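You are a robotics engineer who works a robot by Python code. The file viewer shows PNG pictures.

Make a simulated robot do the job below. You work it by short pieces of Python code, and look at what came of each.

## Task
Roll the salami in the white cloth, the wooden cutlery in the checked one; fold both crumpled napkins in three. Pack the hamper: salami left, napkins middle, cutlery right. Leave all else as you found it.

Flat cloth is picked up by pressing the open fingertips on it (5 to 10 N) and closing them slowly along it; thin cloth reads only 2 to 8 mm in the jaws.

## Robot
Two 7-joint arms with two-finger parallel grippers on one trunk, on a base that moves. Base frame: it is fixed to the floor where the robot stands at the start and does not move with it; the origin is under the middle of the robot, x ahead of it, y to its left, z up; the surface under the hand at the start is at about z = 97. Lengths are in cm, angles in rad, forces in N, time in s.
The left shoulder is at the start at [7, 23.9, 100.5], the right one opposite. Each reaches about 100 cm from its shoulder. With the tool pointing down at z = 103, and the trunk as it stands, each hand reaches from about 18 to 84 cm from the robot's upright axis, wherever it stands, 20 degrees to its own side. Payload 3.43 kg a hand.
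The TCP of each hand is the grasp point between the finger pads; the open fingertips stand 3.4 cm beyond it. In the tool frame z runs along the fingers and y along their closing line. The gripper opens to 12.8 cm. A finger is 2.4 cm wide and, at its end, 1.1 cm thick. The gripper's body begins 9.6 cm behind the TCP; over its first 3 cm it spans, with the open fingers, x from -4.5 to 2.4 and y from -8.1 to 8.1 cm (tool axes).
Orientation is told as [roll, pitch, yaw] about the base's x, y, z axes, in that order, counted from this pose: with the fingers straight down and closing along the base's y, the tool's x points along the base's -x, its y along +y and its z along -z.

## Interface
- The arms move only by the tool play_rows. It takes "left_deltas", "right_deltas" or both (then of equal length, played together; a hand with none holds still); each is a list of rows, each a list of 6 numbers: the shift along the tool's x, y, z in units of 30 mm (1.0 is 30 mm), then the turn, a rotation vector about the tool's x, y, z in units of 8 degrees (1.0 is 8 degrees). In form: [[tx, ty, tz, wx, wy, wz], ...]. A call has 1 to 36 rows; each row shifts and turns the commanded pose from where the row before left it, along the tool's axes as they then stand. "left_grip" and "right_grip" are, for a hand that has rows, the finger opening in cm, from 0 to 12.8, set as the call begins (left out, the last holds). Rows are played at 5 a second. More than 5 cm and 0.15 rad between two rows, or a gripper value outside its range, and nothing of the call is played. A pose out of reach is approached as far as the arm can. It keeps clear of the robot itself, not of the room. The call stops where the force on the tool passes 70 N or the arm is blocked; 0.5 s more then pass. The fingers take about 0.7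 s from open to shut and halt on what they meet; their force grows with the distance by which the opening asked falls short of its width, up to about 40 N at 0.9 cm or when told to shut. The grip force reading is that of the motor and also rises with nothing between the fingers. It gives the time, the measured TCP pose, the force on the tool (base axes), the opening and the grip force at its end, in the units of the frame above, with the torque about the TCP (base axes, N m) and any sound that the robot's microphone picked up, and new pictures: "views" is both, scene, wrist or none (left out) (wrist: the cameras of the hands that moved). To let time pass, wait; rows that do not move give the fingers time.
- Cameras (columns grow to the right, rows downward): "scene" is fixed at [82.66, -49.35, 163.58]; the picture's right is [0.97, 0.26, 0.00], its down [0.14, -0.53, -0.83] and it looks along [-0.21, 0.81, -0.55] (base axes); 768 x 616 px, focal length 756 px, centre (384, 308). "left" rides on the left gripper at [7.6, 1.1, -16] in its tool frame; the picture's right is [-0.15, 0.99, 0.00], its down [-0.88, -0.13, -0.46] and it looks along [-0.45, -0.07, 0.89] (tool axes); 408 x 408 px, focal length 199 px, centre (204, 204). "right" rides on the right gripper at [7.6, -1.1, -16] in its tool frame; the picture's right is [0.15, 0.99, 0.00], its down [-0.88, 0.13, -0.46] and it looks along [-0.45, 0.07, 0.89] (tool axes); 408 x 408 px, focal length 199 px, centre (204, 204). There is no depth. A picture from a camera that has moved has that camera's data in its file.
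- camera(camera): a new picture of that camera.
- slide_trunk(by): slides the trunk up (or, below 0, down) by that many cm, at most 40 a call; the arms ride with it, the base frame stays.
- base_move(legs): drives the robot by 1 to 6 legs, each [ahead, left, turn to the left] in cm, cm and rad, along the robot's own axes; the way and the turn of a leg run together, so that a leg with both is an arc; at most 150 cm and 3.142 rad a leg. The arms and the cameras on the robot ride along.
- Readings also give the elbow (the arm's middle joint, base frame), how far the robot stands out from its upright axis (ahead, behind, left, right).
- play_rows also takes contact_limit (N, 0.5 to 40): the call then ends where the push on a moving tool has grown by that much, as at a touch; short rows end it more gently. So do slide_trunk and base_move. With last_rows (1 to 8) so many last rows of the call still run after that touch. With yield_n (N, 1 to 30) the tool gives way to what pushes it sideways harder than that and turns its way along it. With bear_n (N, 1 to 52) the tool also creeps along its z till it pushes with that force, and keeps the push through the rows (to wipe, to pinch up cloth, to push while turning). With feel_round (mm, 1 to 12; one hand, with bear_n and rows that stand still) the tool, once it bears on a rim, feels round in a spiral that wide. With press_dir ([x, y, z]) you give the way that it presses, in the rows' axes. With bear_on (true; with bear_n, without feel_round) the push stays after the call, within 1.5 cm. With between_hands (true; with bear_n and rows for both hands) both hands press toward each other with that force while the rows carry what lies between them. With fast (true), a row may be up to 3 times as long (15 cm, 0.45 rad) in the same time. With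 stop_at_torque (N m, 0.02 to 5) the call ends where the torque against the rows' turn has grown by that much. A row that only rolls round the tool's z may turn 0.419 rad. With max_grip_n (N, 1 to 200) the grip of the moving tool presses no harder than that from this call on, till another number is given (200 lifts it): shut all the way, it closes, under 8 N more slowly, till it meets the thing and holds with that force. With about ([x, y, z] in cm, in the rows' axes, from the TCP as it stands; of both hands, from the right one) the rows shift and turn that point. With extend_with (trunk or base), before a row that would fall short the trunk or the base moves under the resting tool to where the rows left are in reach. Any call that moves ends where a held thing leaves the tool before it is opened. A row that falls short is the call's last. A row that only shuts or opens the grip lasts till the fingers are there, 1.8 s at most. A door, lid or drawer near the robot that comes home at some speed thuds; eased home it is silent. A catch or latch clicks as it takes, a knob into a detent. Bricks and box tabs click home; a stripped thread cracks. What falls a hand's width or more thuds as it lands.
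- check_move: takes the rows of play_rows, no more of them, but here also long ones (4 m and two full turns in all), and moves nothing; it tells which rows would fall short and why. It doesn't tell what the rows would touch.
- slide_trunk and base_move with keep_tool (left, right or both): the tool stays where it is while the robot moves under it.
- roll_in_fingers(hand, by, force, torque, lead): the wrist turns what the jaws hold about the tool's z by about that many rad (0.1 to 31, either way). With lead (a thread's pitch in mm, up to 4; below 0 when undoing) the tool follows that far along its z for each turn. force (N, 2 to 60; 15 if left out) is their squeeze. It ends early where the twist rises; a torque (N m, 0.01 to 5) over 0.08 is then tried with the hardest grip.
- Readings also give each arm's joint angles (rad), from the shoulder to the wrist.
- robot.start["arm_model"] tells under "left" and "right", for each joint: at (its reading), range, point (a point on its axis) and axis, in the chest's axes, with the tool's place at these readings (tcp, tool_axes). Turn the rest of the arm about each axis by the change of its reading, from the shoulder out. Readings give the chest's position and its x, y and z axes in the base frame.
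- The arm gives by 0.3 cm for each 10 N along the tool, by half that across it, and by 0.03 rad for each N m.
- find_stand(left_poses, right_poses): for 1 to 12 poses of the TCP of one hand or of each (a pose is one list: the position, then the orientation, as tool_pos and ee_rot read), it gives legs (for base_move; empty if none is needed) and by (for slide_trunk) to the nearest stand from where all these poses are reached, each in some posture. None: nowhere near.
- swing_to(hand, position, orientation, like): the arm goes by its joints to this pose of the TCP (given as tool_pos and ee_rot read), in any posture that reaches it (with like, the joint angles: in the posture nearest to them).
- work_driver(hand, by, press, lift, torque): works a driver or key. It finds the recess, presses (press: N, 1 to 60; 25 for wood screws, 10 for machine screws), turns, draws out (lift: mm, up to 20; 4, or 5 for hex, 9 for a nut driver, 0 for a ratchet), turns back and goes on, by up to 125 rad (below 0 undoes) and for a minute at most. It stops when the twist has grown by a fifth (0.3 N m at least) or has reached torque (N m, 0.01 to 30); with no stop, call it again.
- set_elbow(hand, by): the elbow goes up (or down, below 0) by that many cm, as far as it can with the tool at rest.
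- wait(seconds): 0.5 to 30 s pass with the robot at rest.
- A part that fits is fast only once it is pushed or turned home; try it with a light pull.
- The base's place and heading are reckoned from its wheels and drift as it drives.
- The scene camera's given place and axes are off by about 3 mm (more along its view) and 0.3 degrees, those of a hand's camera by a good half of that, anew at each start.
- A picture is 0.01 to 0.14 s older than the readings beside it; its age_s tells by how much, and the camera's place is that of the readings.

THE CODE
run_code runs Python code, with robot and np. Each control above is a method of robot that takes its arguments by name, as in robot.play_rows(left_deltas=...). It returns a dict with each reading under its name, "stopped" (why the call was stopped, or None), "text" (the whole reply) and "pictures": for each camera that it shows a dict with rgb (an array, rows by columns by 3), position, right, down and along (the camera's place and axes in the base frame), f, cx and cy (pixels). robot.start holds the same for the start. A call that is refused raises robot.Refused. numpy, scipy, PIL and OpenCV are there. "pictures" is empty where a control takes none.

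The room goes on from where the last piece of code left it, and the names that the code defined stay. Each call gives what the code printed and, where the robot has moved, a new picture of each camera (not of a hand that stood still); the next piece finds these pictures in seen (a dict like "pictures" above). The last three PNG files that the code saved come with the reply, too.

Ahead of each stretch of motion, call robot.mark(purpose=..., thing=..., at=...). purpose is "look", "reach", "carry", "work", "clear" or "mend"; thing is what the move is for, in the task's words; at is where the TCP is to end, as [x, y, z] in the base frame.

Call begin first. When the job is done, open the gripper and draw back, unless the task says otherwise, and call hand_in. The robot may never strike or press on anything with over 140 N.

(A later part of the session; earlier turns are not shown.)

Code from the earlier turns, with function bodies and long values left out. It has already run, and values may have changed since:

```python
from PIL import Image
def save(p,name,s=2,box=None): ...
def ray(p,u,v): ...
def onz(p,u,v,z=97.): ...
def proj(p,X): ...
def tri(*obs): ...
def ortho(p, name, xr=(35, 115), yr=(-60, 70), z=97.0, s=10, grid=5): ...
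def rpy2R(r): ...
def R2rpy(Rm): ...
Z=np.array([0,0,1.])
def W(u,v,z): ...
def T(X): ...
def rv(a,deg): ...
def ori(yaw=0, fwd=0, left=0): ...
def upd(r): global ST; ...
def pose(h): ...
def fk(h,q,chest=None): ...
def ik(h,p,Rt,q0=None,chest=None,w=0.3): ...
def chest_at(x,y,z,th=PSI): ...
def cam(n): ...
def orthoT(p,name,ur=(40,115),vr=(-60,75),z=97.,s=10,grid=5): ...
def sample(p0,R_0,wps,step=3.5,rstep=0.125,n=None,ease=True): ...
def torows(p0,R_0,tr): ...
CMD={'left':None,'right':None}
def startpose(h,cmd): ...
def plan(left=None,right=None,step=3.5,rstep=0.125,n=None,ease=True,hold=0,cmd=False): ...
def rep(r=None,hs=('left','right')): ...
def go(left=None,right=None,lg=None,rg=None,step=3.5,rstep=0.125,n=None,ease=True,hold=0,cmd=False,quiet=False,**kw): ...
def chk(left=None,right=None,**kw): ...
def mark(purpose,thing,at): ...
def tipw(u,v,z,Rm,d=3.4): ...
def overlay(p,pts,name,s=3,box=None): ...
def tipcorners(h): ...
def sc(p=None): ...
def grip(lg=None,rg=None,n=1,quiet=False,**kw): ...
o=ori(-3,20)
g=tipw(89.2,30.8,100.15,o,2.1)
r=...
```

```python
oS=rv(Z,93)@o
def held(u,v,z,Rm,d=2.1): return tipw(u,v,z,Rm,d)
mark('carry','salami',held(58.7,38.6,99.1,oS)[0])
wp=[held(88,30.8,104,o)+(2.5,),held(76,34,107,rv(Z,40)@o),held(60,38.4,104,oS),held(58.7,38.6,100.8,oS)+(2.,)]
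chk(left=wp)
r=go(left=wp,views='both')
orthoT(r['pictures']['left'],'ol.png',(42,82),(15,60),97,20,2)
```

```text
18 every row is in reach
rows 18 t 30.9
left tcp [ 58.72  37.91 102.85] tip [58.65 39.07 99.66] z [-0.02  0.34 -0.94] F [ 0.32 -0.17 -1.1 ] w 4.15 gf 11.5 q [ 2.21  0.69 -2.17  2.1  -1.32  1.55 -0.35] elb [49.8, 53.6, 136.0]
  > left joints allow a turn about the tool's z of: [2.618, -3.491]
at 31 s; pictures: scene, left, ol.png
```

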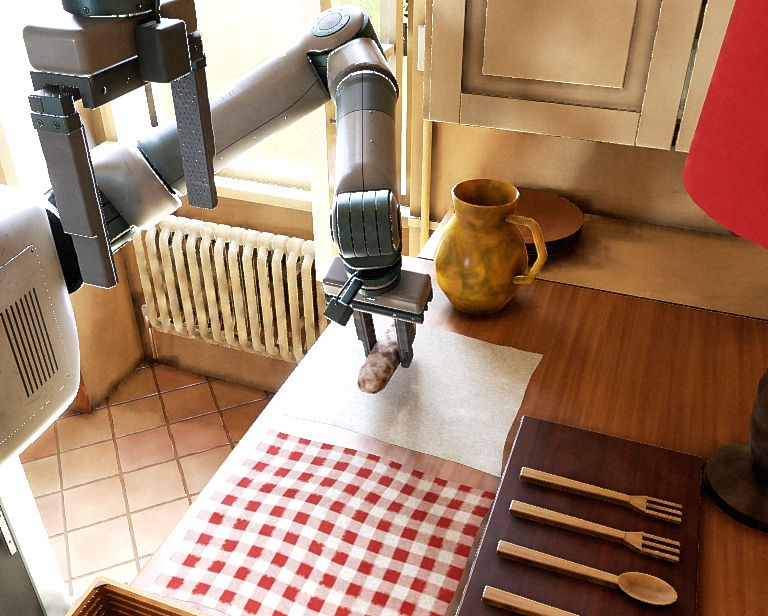

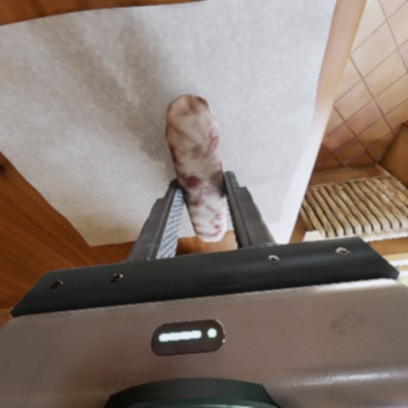

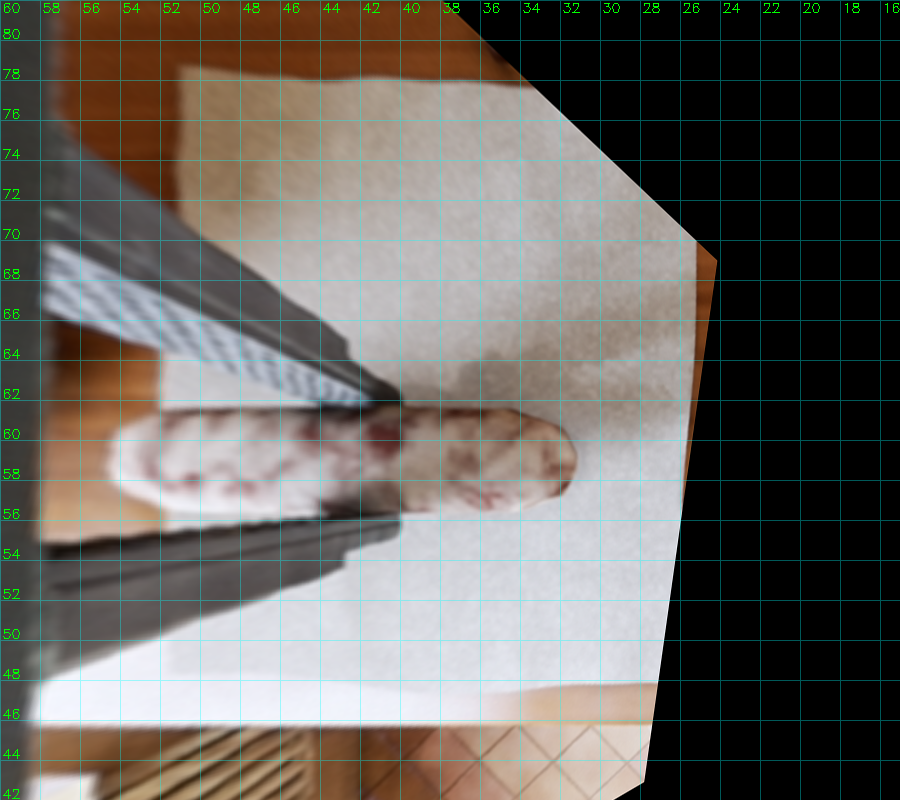

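```python
r=go(left=[held(58.7,38.6,98.8,oS)],step=.5,contact_limit=4,ease=False)
print(T(pose('left')[0]+pose('left')[1][:,2]*2.1))
```

```text
rows 5 t 32.5
left tcp [ 58.75  37.86 100.77] tip [58.68 39.03 97.58] z [-0.02  0.34 -0.94] F [ 0.23 -1.28 -0.1 ] w 4.15 gf 11.9 q [ 2.17  0.68 -2.18  2.11 -1.36  1.52 -0.33] elb [50.6, 53.5, 134.9]
  > left joints allow a turn about the tool's z of: [2.618, -3.316]
[58.71 38.59 98.8 ]
at 33 s; pictures: scene, left
```

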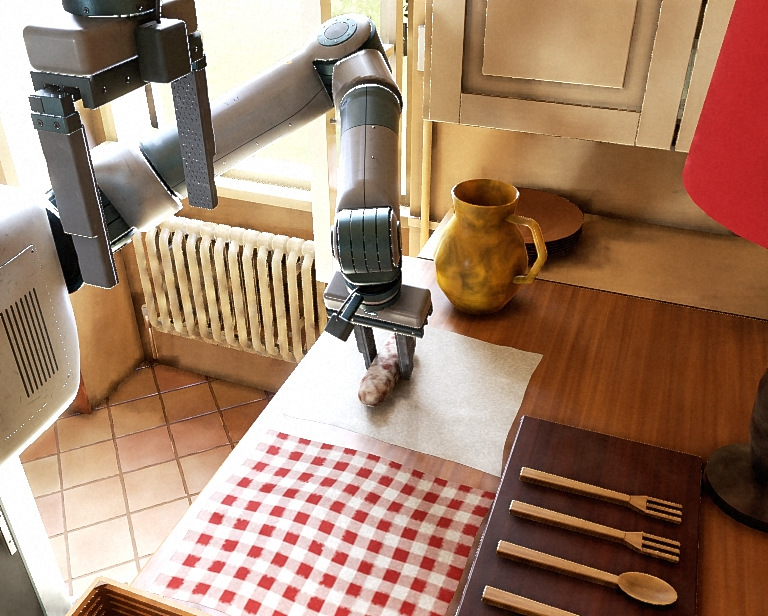

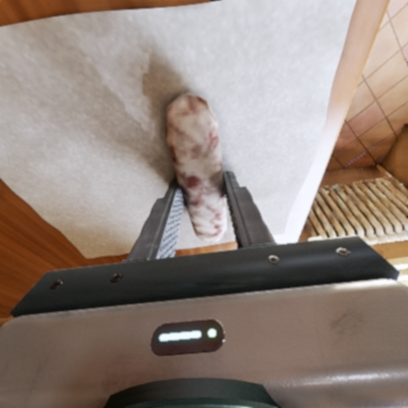

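```python
def yawpath(p0,p1,y0,y1,R1,k=4):
    return [(p0+(p1-p0)*i/k,ori(y0+(y1-y0)*i/k)) for i in range(1,k)]+[(p1,R1)]
for lean in (0,6,10,14):
    oL=ori(90,0,-lean);oR=ori(-90,0,lean)
    print('lean',lean)
    chk(left=[held(58.7,40,106,oS),tipw(50.2,49.7,103,oL),tipw(50.2,49.7,97,oL)],right=[tipw(50,18,115,ori(-50)),tipw(50.2,27.8,103,oR),tipw(50.2,27.8,97,oR)])
oL=ori(90);oR=ori(-270)
chk(left=[held(58.7,40,106,oS),tipw(50.2,49.7,103,oL),tipw(50.2,49.7,97,oL)],right=yawpath(pose('right')[0],W(50.2,27.8,106),0,-270,oR)+[tipw(50.2,27.8,97,oR)])
```

```text
lean 0
17 every row is in reach
lean 6
17 every row is in reach
lean 10
17 every row is in reach
lean 14
17 every row is in reach
41 right hand would fall short: row 36 (row 36: the arm would meet the robot's body; short by 1.6 cm and 0.0 rad; another posture of the arm reaches the last pose; with extend_with the robot looks for a place from which the rows are in reach)
at 33 s; pictures: scene
```

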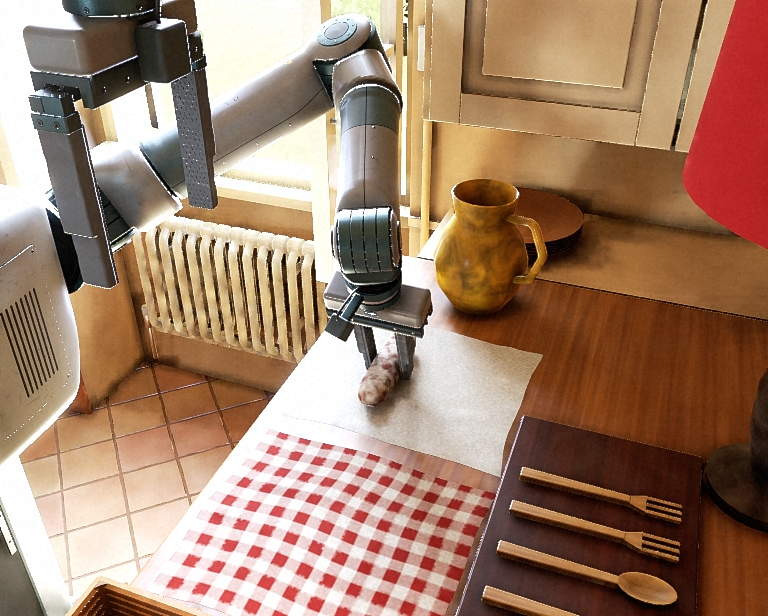

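```python
mark('clear','salami',held(58.7,37.5,105,oS)[0])
r=grip(lg=6.0,quiet=True)
oL=ori(90,0,-2);oR=ori(-90,0,4)
r=go(left=[held(58.7,38.6,104.2,oS)],step=2,quiet=True)
mark('reach','white cloth',tipw(50.2,49.7,97,oL)[0])
r=go(left=[tipw(54,46,105,ori(90,0,6)),tipw(50.2,49.7,99.5,oL)],right=[tipw(50,20,112,ori(-60)),tipw(50.2,27.8,99.5,oR)],lg=3.0,rg=3.0,views='both')
orthoT(r['pictures']['left'],'ol.png',(42,70),(36,60),96.9,30,2)
orthoT(r['pictures']['right'],'or.png',(42,70),(18,42),96.9,30,2)
```

```text
rows 15 t 38.9
left tcp [ 50.24  49.7  102.88] tip [50.25 49.57 99.48] z [ 0.   -0.04 -1.  ] F [ 0.46 -0.56  0.6 ] w 2.96 gf 0.1 q [ 2.35  1.32 -2.15  2.25 -1.29  1.58 -0.69] elb [33.2, 71.2, 124.7]
right tcp [ 50.07  27.57 103.04] tip [50.08 27.81 99.65] z [ 0.    0.07 -1.  ] F [-0.04 -0.61  1.1 ] w 3.04 gf 0.0 q [ 2.44 -0.26 -2.13  1.77 -0.61  0.79 -0.19] elb [42.5, -5.3, 146.6]
  > left joints allow a turn about the tool's z of: [2.269, -3.665]
  > right joints allow a turn about the tool's z of: [0.0, -3.316]
at 39 s; pictures: scene, right, left, ol.png, or.png
```

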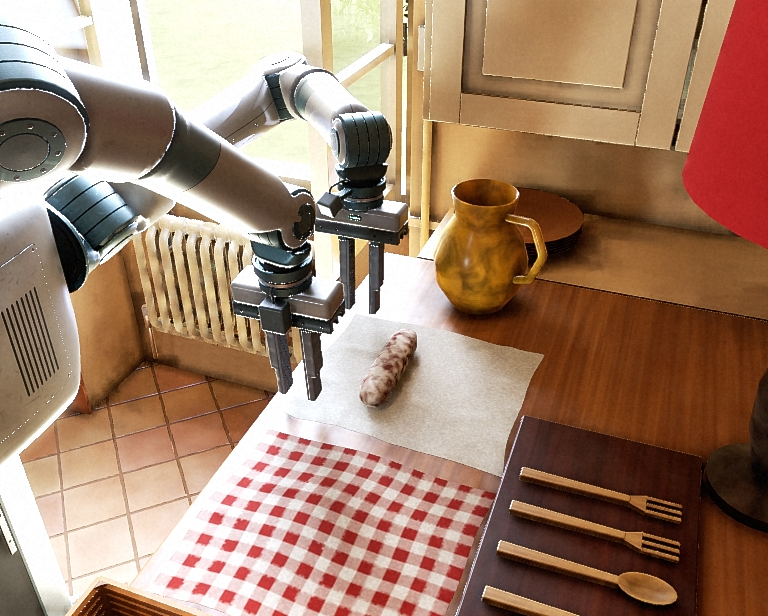

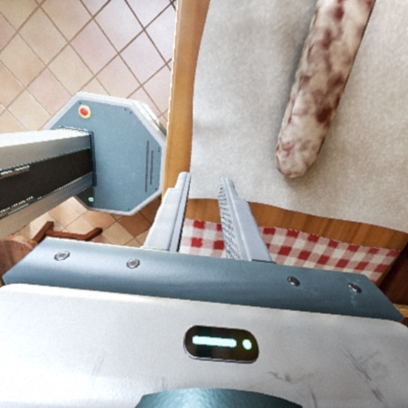

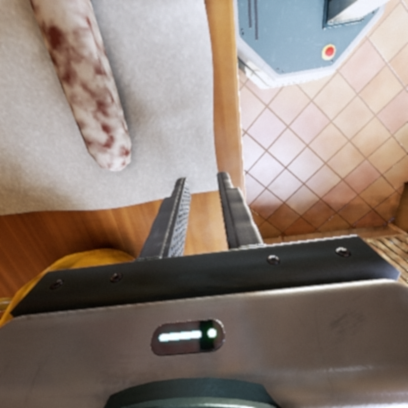

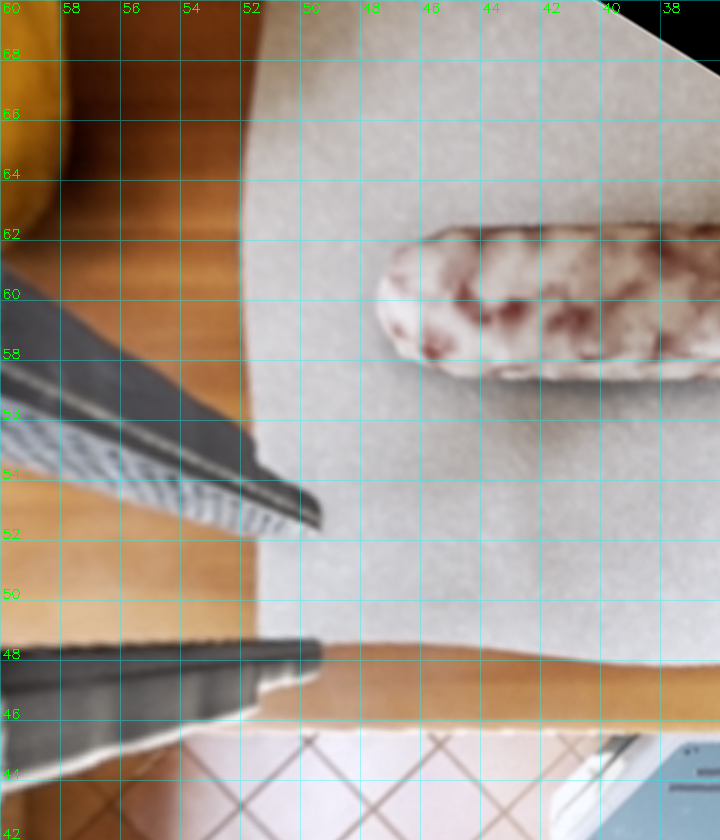

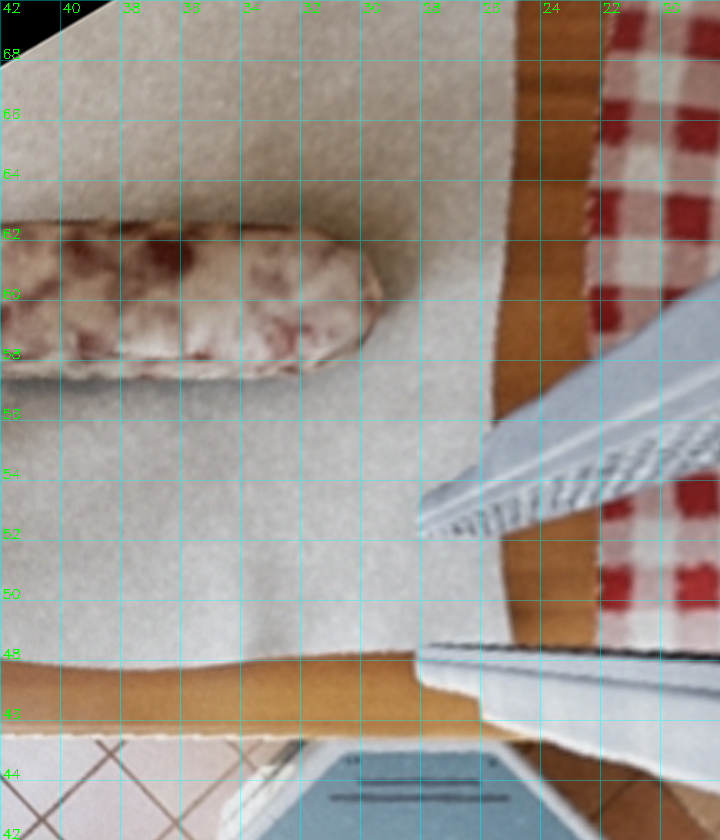

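```python
r=go(left=[tipw(50.9,49.6,97.3,oL)],right=[tipw(50.7,27.2,97.4,oR)],step=1.0)
r=upd(robot.play_rows(left_deltas=[[0.]*6]*6,right_deltas=[[0.]*6]*6,bear_n=7));rep(r)
```

```text
rows 4 t 40.3
left tcp [ 50.85  49.73 100.77] tip [50.84 49.63 97.37] z [-0.   -0.03 -1.  ] F [ 0.3  -0.98  0.3 ] w 2.96 gf 0.1 q [ 2.28  1.32 -2.13  2.24 -1.34  1.55 -0.69] elb [33.9, 71.1, 124.0]
right tcp [ 50.7   26.93 100.81] tip [50.68 27.15 97.42] z [-0.01  0.07 -1.  ] F [-0.68 -0.27  1.2 ] w 3.04 gf 0.1 q [ 2.34 -0.23 -2.11  1.78 -0.75  0.82 -0.1 ] elb [45.4, -6.8, 144.1]
  > left joints allow a turn about the tool's z of: [2.269, -3.665]
  > right joints allow a turn about the tool's z of: [0.349, -3.316]
left tcp [ 50.87  49.71 100.56] tip [50.88 49.61 97.16] z [ 0.   -0.03 -1.  ] F [ 0.75 -0.43  6.4 ] w 2.95 gf 0.0 q [ 2.27  1.32 -2.13  2.24 -1.35  1.54 -0.69] elb [33.9, 71.0, 123.9]
right tcp [ 50.7   26.97 100.6 ] tip [50.69 27.19 97.21] z [-0.    0.06 -1.  ] F [-0.95 -1.5   8.4 ] w 3.04 gf 0.1 q [ 2.34 -0.23 -2.11  1.78 -0.75  0.81 -0.1 ] elb [45.4, -6.5, 143.9]
  > left_mean force: [0.68, -0.22, 5.64]
  > right_mean force: [-0.81, -0.33, 3.71]
  > left joints allow a turn about the tool's z of: [2.269, -3.665]
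  > right joints allow a turn about the tool's z of: [0.349, -3.316]
at 42 s; pictures: scene, right, left
```

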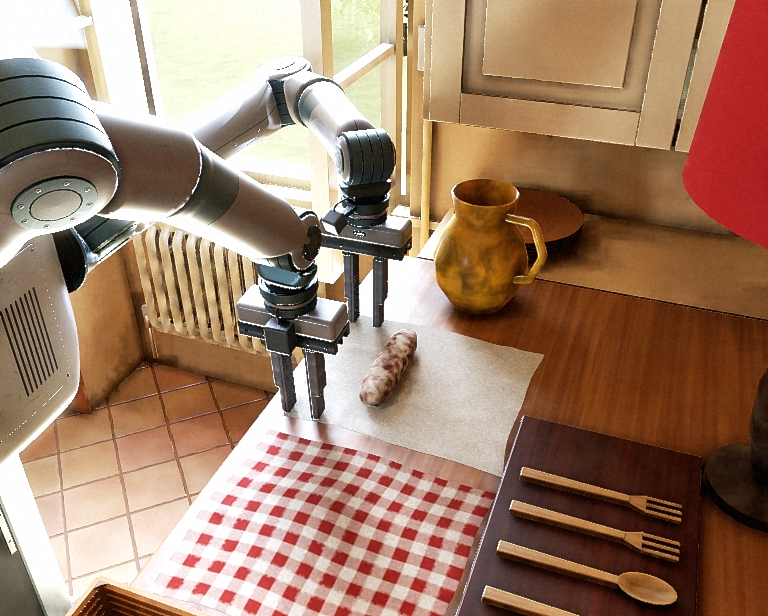

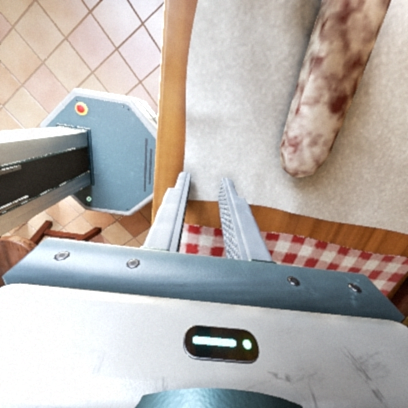

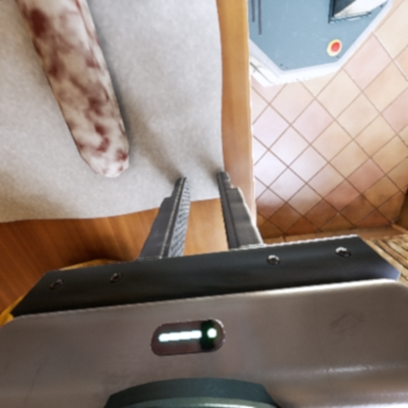

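```python
mark('work','white cloth',pose('left')[0])
r=grip(lg=0,rg=0,n=6,max_grip_n=25,bear_n=7,views='both')
def two(name,a,b,s=4,box=(120,100,290,270)):
    A=[np.array(Image.fromarray(p['rgb']).crop(box).resize(((box[2]-box[0])*s,(box[3]-box[1])*s),Image.LANCZOS)) for p in(a,b)]
    Image.fromarray(np.hstack(A)).save(name)
two('w.png',r['pictures']['left'],r['pictures']['right'])
save(r['pictures']['scene'],'s.png',5,(250,280,460,460))
```

```text
left tcp [ 50.85  49.7  100.57] tip [50.87 49.59 97.17] z [ 0.01 -0.03 -1.  ] F [ 1.42 -1.16  5.9 ] w 0.19 gf 22.4 q [ 2.27  1.32 -2.12  2.25 -1.35  1.54 -0.69] elb [33.8, 71.1, 123.8]
right tcp [ 50.74  26.98 100.6 ] tip [50.73 27.22 97.21] z [-0.    0.07 -1.  ] F [0.97 1.3  8.1 ] w 0.18 gf 24.5 q [ 2.34 -0.23 -2.11  1.78 -0.76  0.81 -0.09] elb [45.4, -6.7, 144.0]
  > left_mean force: [1.37, -0.92, 7.06]
  > right_mean force: [0.92, 1.1, 6.99]
  > left joints allow a turn about the tool's z of: [2.269, -3.665]
  > right joints allow a turn about the tool's z of: [0.349, -3.316]
at 44 s; pictures: scene, right, left, w.png, s.png
```

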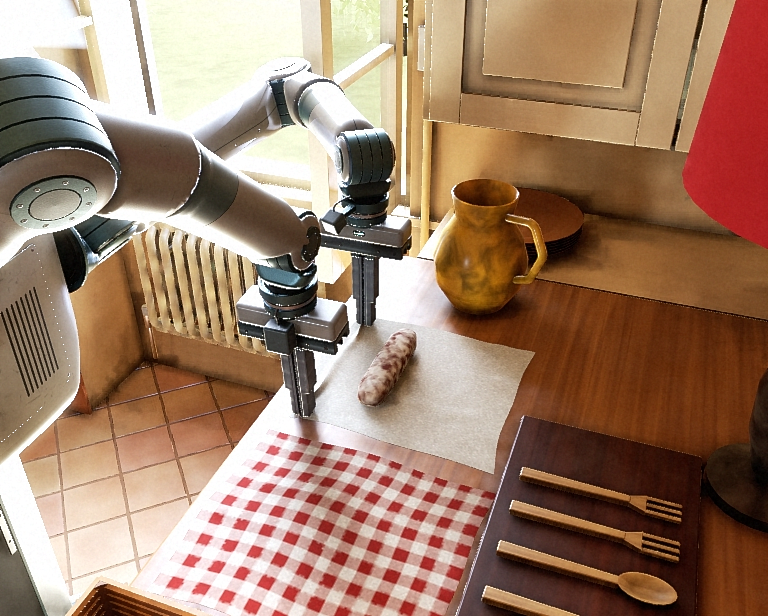

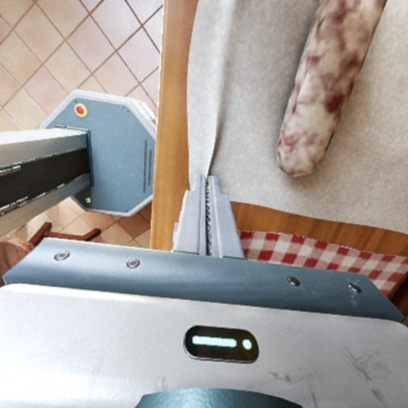

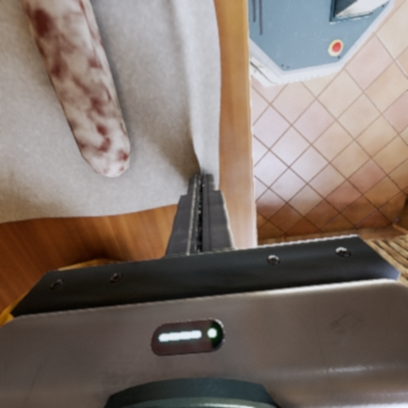

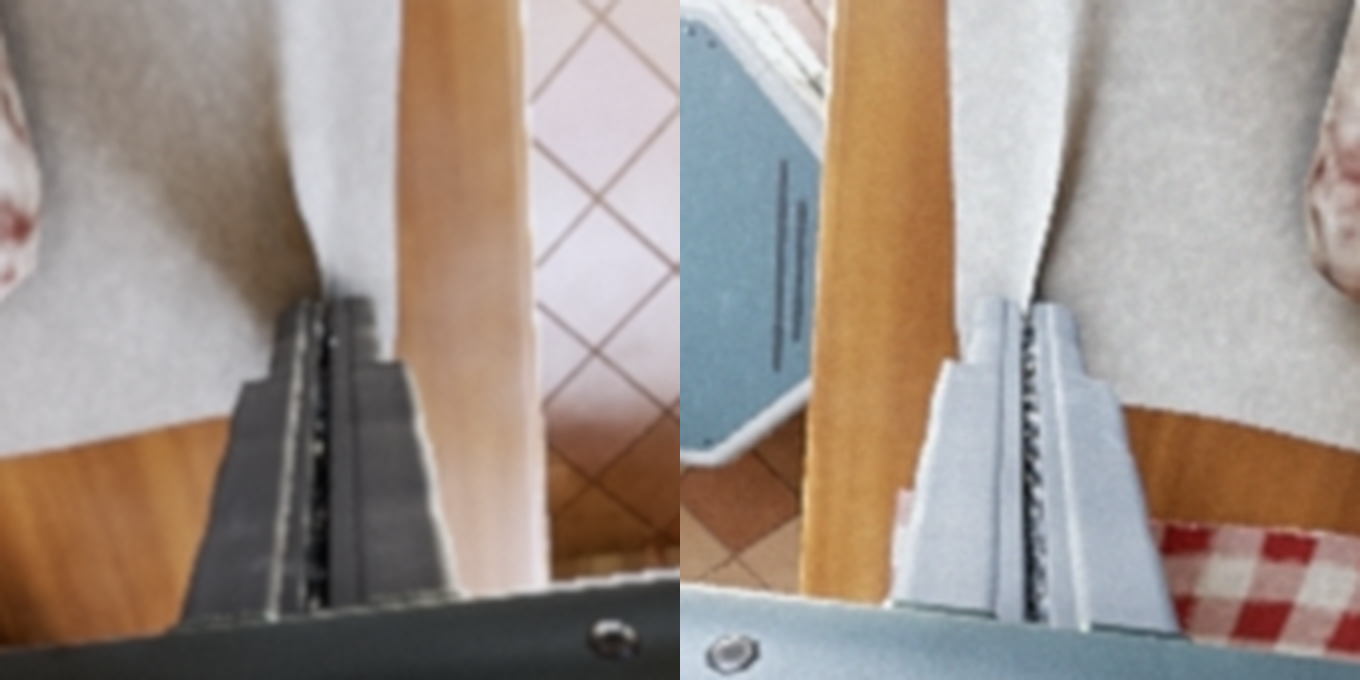

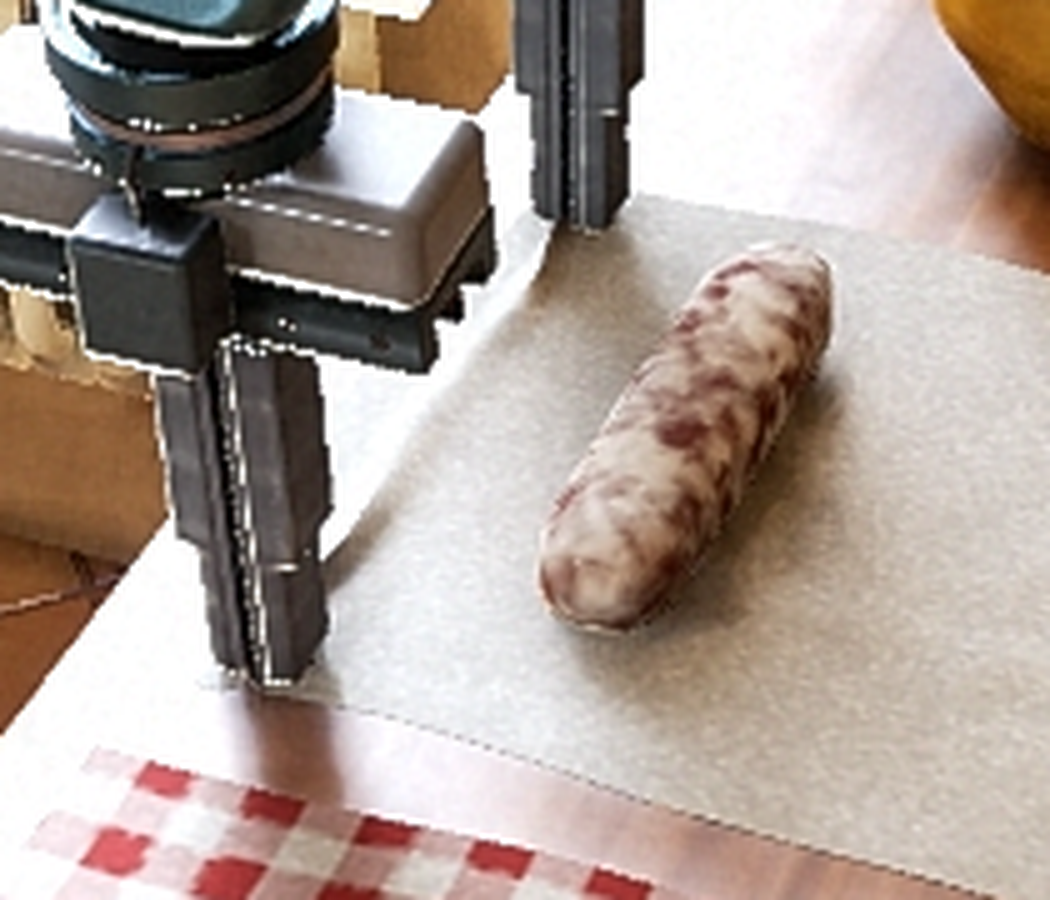

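```python
def both(path,vl,vr,ll=-2,lr=4,yl=90,yr=-90):
    return dict(left=[tipw(u,vl,z,ori(yl,t,ll)) for u,z,t in path],right=[tipw(u,vr,z,ori(yr,t,lr)) for u,z,t in path])
path=[(51.4,99.6,0),(53.2,102.3,-4),(56.7,103.9,-10),(60,103,-18),(61.3,101.6,-24)]
b=both(path,49.6,27.2)
chk(**both(path+[(62.3,99.8,-28)],49.6,27.2))
mark('work','white cloth',b['left'][-1][0])
r=go(**b,step=1.5,views='both')
two('w.png',r['pictures']['left'],r['pictures']['right'],3,(80,20,320,260))
save(r['pictures']['scene'],'s.png',5,(290,280,500,460))
```

```text
7 every row is in reach
rows 13 t 47.3
left tcp [ 62.64  49.69 104.46] tip [ 61.25  49.57 101.36] z [-0.41 -0.03 -0.91] F [-0.37 -0.34 -0.4 ] w 0.19 gf 23.1 q [ 2.08  0.89 -2.11  1.54 -1.01  1.8  -1.02] elb [47.7, 60.4, 129.21]
right tcp [ 62.6   27.   104.45] tip [ 61.22  27.23 101.35] z [-0.4   0.07 -0.91] F [-1.04 -0.61  1.1 ] w 0.18 gf 24.6 q [ 1.99 -0.21 -2.04  1.04 -0.53  1.49 -0.55] elb [53.0, -8.2, 131.9]
  > left joints allow a turn about the tool's z of: [2.094, -4.189]
  > right joints allow a turn about the tool's z of: [1.92, -2.618]
at 47 s; pictures: scene, right, left, w.png, s.png
```

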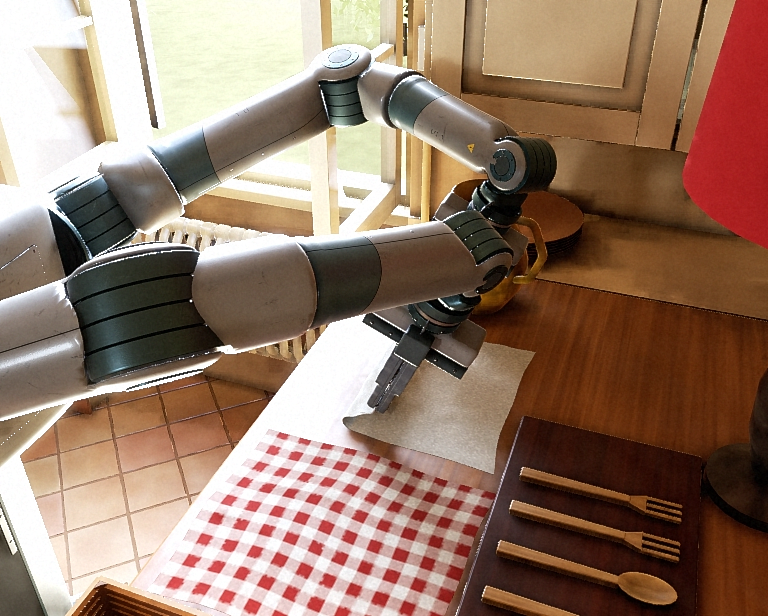

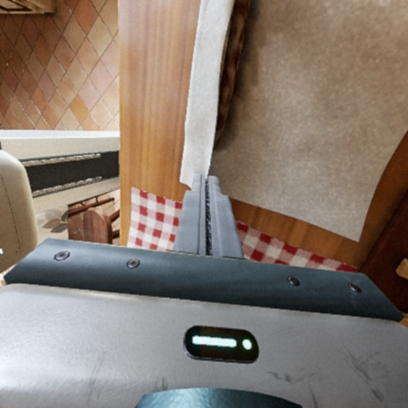

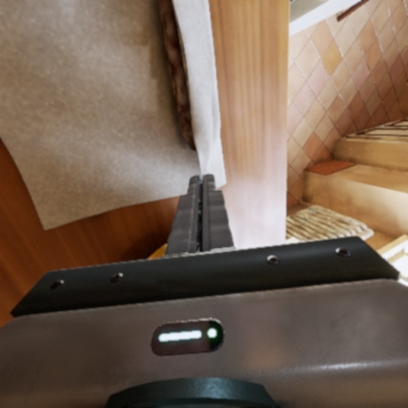

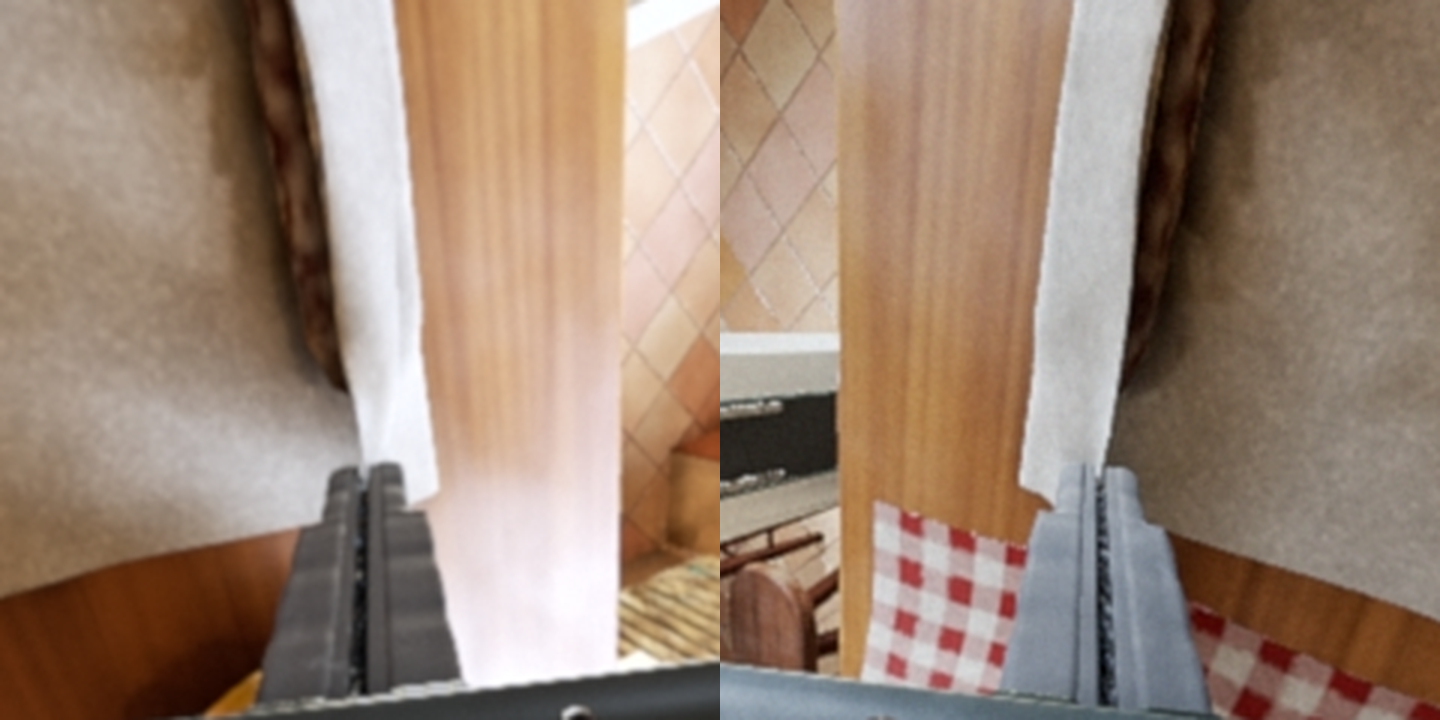

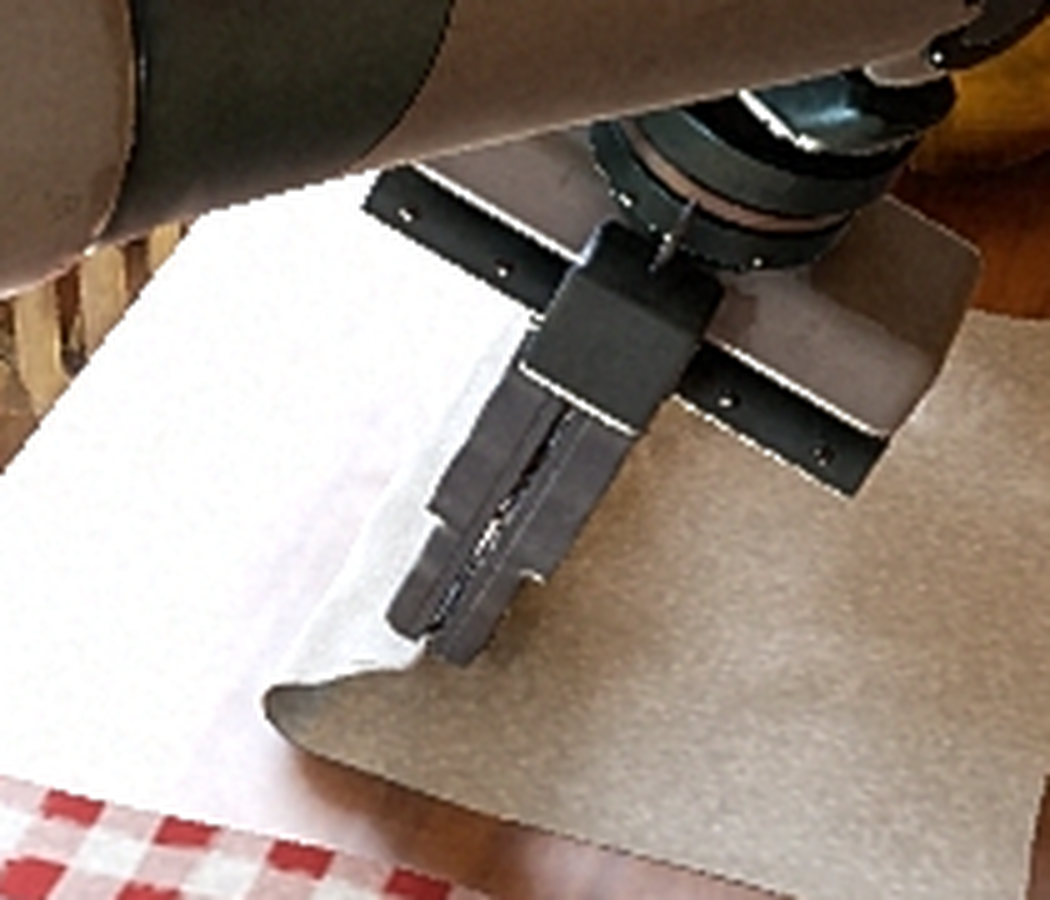

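```python
a=orthoT(seen['left'],None,(50,80),(30,56),99.2,24,2);b_=orthoT(seen['right'],None,(50,80),(21,47),99.2,24,2)
Image.fromarray(np.hstack([a,b_])).save('o.png')
print(T(seen['left']['position']),T(seen['right']['position']))
def backp(p,u,v,**k):
    o_,d=ray(p,u,v);o_=T(o_);d=T(d)
    (ax,val),=k.items();i='uvz'.index(ax[0]);return o_+d*(val-o_[i])/d[i]
for px in [(265,705),(300,750),(330,680),(420,665)]:
    print(backp(sc(),290+px[0]/5,280+px[1]/5,v_=25.4))
```

```text
[ 68.15  42.69 119.71] [ 68.09  33.5  120.05]
[57.41 25.4  98.53]
[58.34 25.4  97.29]
[59.23 25.4  99.94]
[ 61.67  25.4  101.19]
at 47 s; pictures: o.png
```

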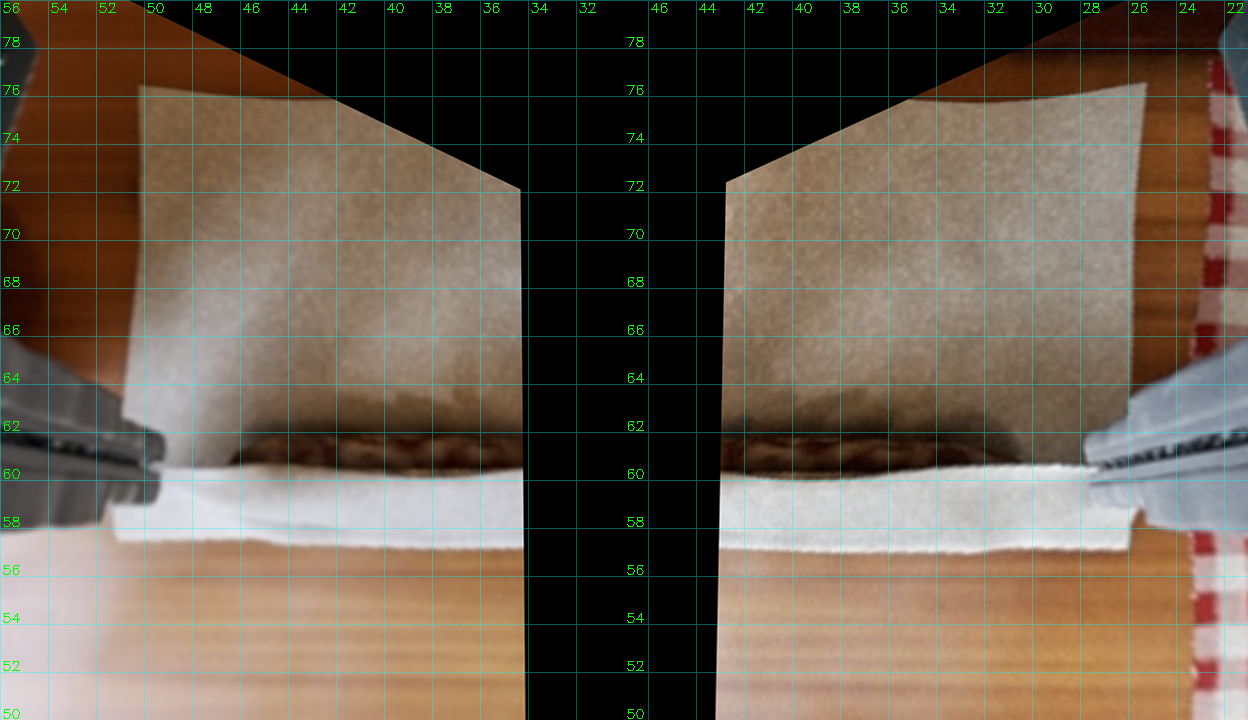

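```python
b=both([(62.7,100.7,-26),(64.0,99.2,-28)],49.6,27.2)
mark('work','white cloth',b['left'][-1][0])
r=go(**b,step=1.0,views='both');PC=r['pictures']
r=grip(lg=1.8,rg=1.8,n=2,quiet=True)
b=both([(66.3,102.5,-26),(67,106,-20)],49.6,27.2)
mark('clear','white cloth',b['left'][-1][0])
r=go(**b,step=1.5,views='both')
two('w0.png',PC['left'],PC['right'],3,(80,20,320,260))
two('w.png',r['pictures']['left'],r['pictures']['right'],3,(80,20,320,260))
save(r['pictures']['scene'],'s.png',5,(300,290,510,470))
```

```text
rows 6 t 49.1
left tcp [ 65.65  49.71 102.11] tip [64.06 49.61 99.11] z [-0.47 -0.03 -0.88] F [-0.39 -0.14  0.3 ] w 0.19 gf 22.9 q [ 2.    0.8  -2.13  1.37 -0.99  1.82 -1.11] elb [50.9, 57.4, 128.1]
right tcp [ 65.63  26.99 102.23] tip [64.04 27.22 99.24] z [-0.47  0.07 -0.88] F [-0.46  0.56  0.9 ] w 0.18 gf 24.1 q [ 1.88 -0.27 -2.06  0.8  -0.53  1.64 -0.65] elb [54.0, -5.9, 127.2]
  > left joints allow a turn about the tool's z of: [1.92, -4.189]
  > right joints allow a turn about the tool's z of: [2.269, -2.443]
rows 7 t 52.5
left tcp [ 68.15  49.65 109.13] tip [ 66.97  49.54 105.94] z [-0.35 -0.03 -0.94] F [ 0.09  0.11 -0.2 ] w 1.79 gf 0.1 q [ 2.1   0.78 -2.1   1.32 -1.    1.84 -1.12] elb [49.8, 56.8, 131.5]
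right tcp [ 68.13  26.95 109.26] tip [ 66.94  27.17 106.08] z [-0.35  0.07 -0.93] F [-0.6  -0.06  0.2 ] w 1.78 gf 0.0 q [ 1.98 -0.29 -2.03  0.72 -0.57  1.69 -0.67] elb [52.5, -4.9, 131.2]
  > left joints allow a turn about the tool's z of: [1.92, -4.189]
  > right joints allow a turn about the tool's z of: [2.094, -2.443]
at 52 s; pictures: scene, right, left, w0.png, w.png, s.png
```

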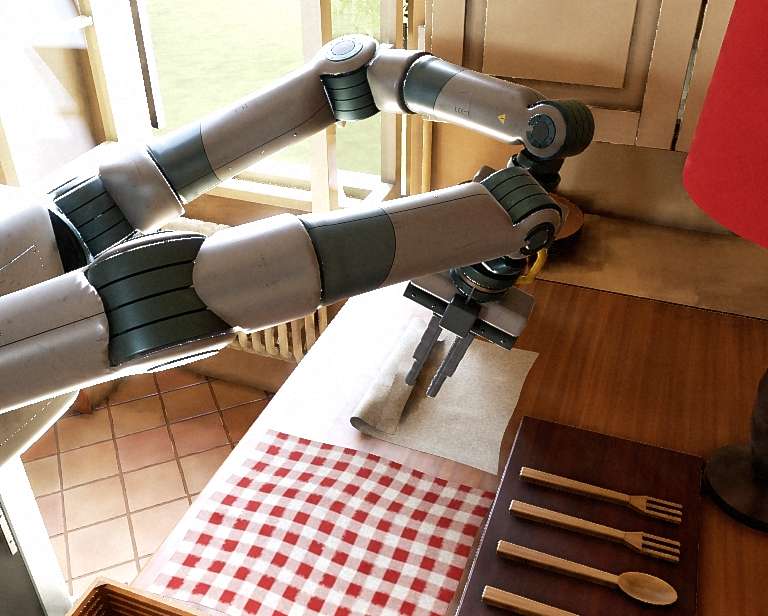

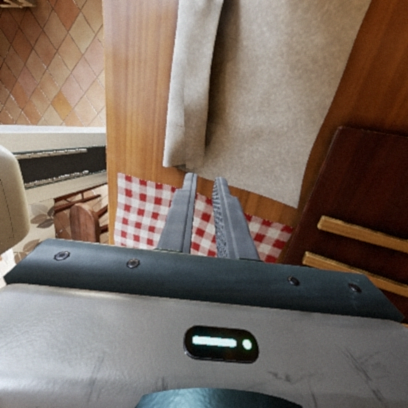

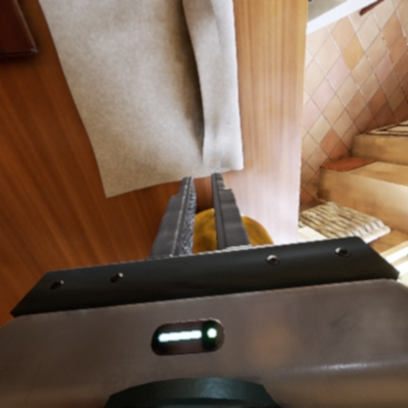

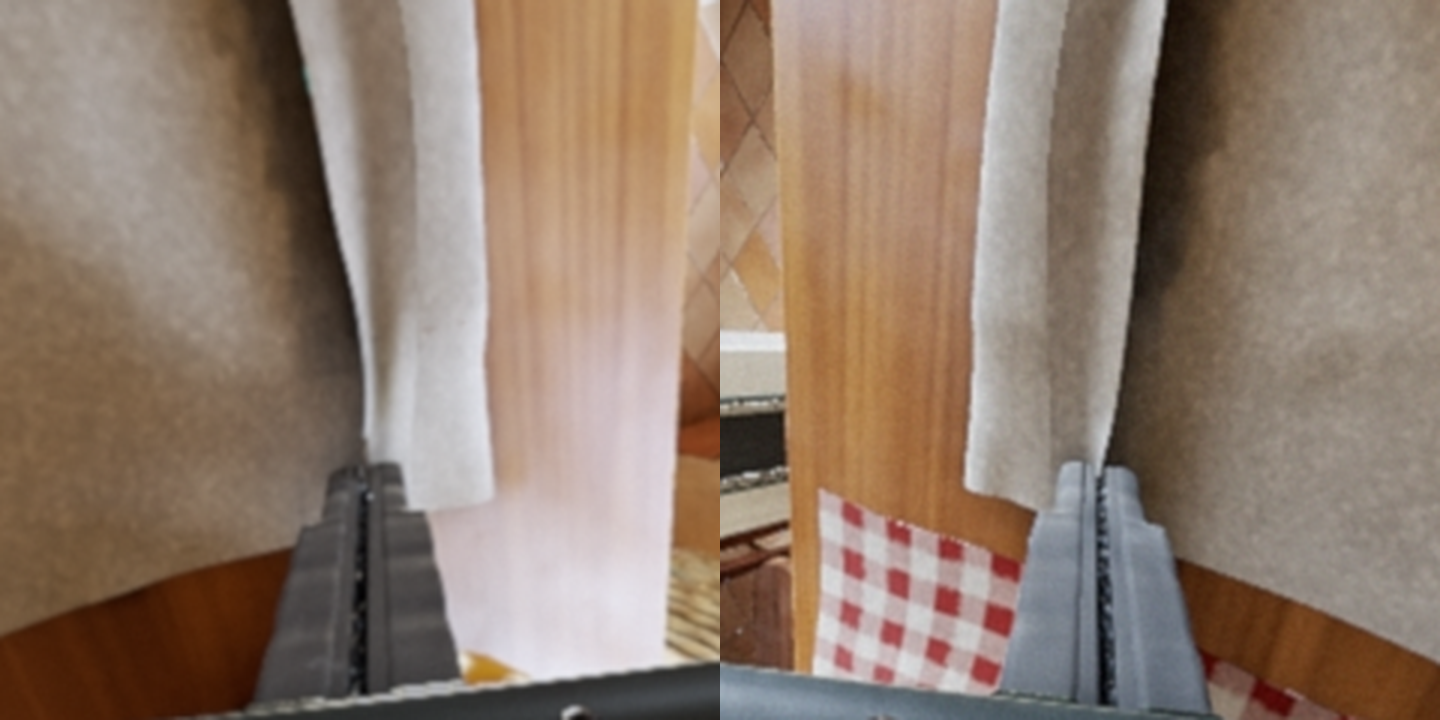

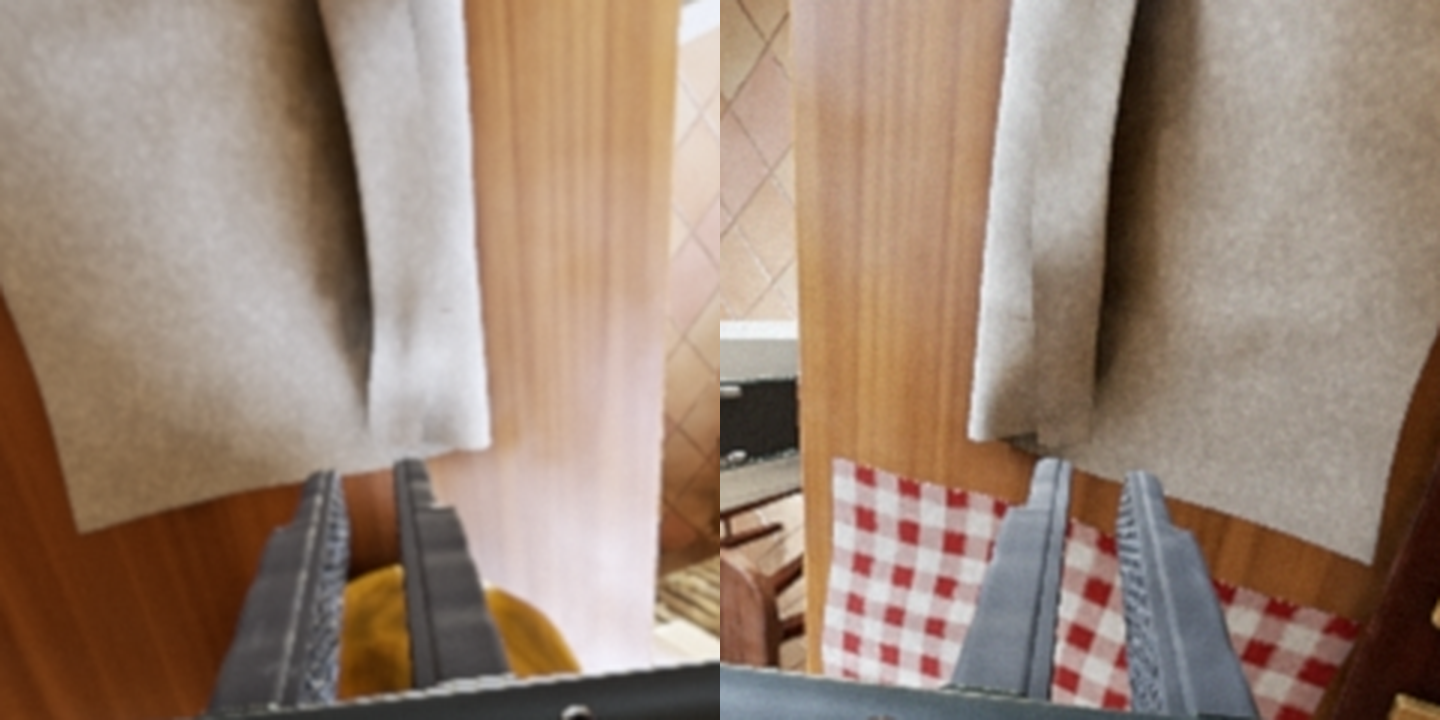

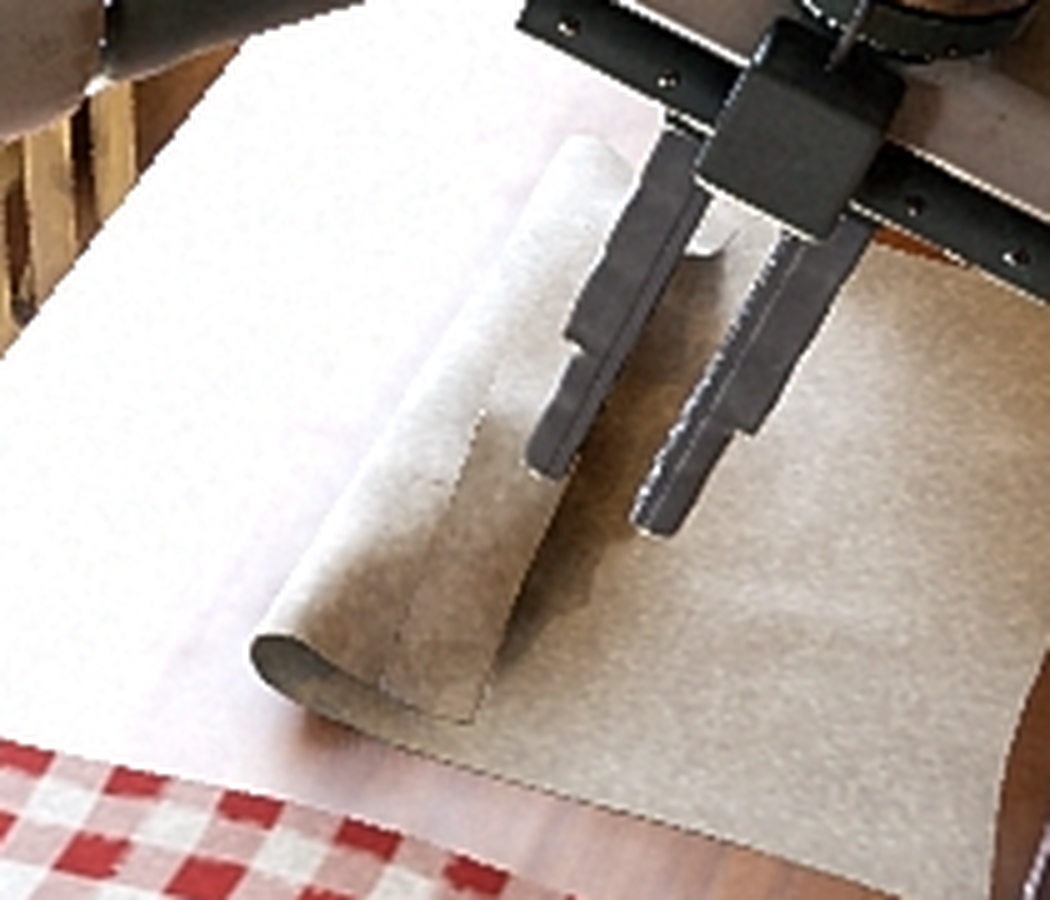

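```python
a=orthoT(seen['left'],None,(52,82),(30,56),99.3,24,2);b_=orthoT(seen['right'],None,(52,82),(21,47),99.3,24,2)
Image.fromarray(np.hstack([a,b_])).save('o.png')
print(T(seen['left']['position']),T(seen['right']['position']))
```

```text
[ 72.6   42.62 124.73] [ 72.66  33.43 125.18]
at 52 s; pictures: o.png
```

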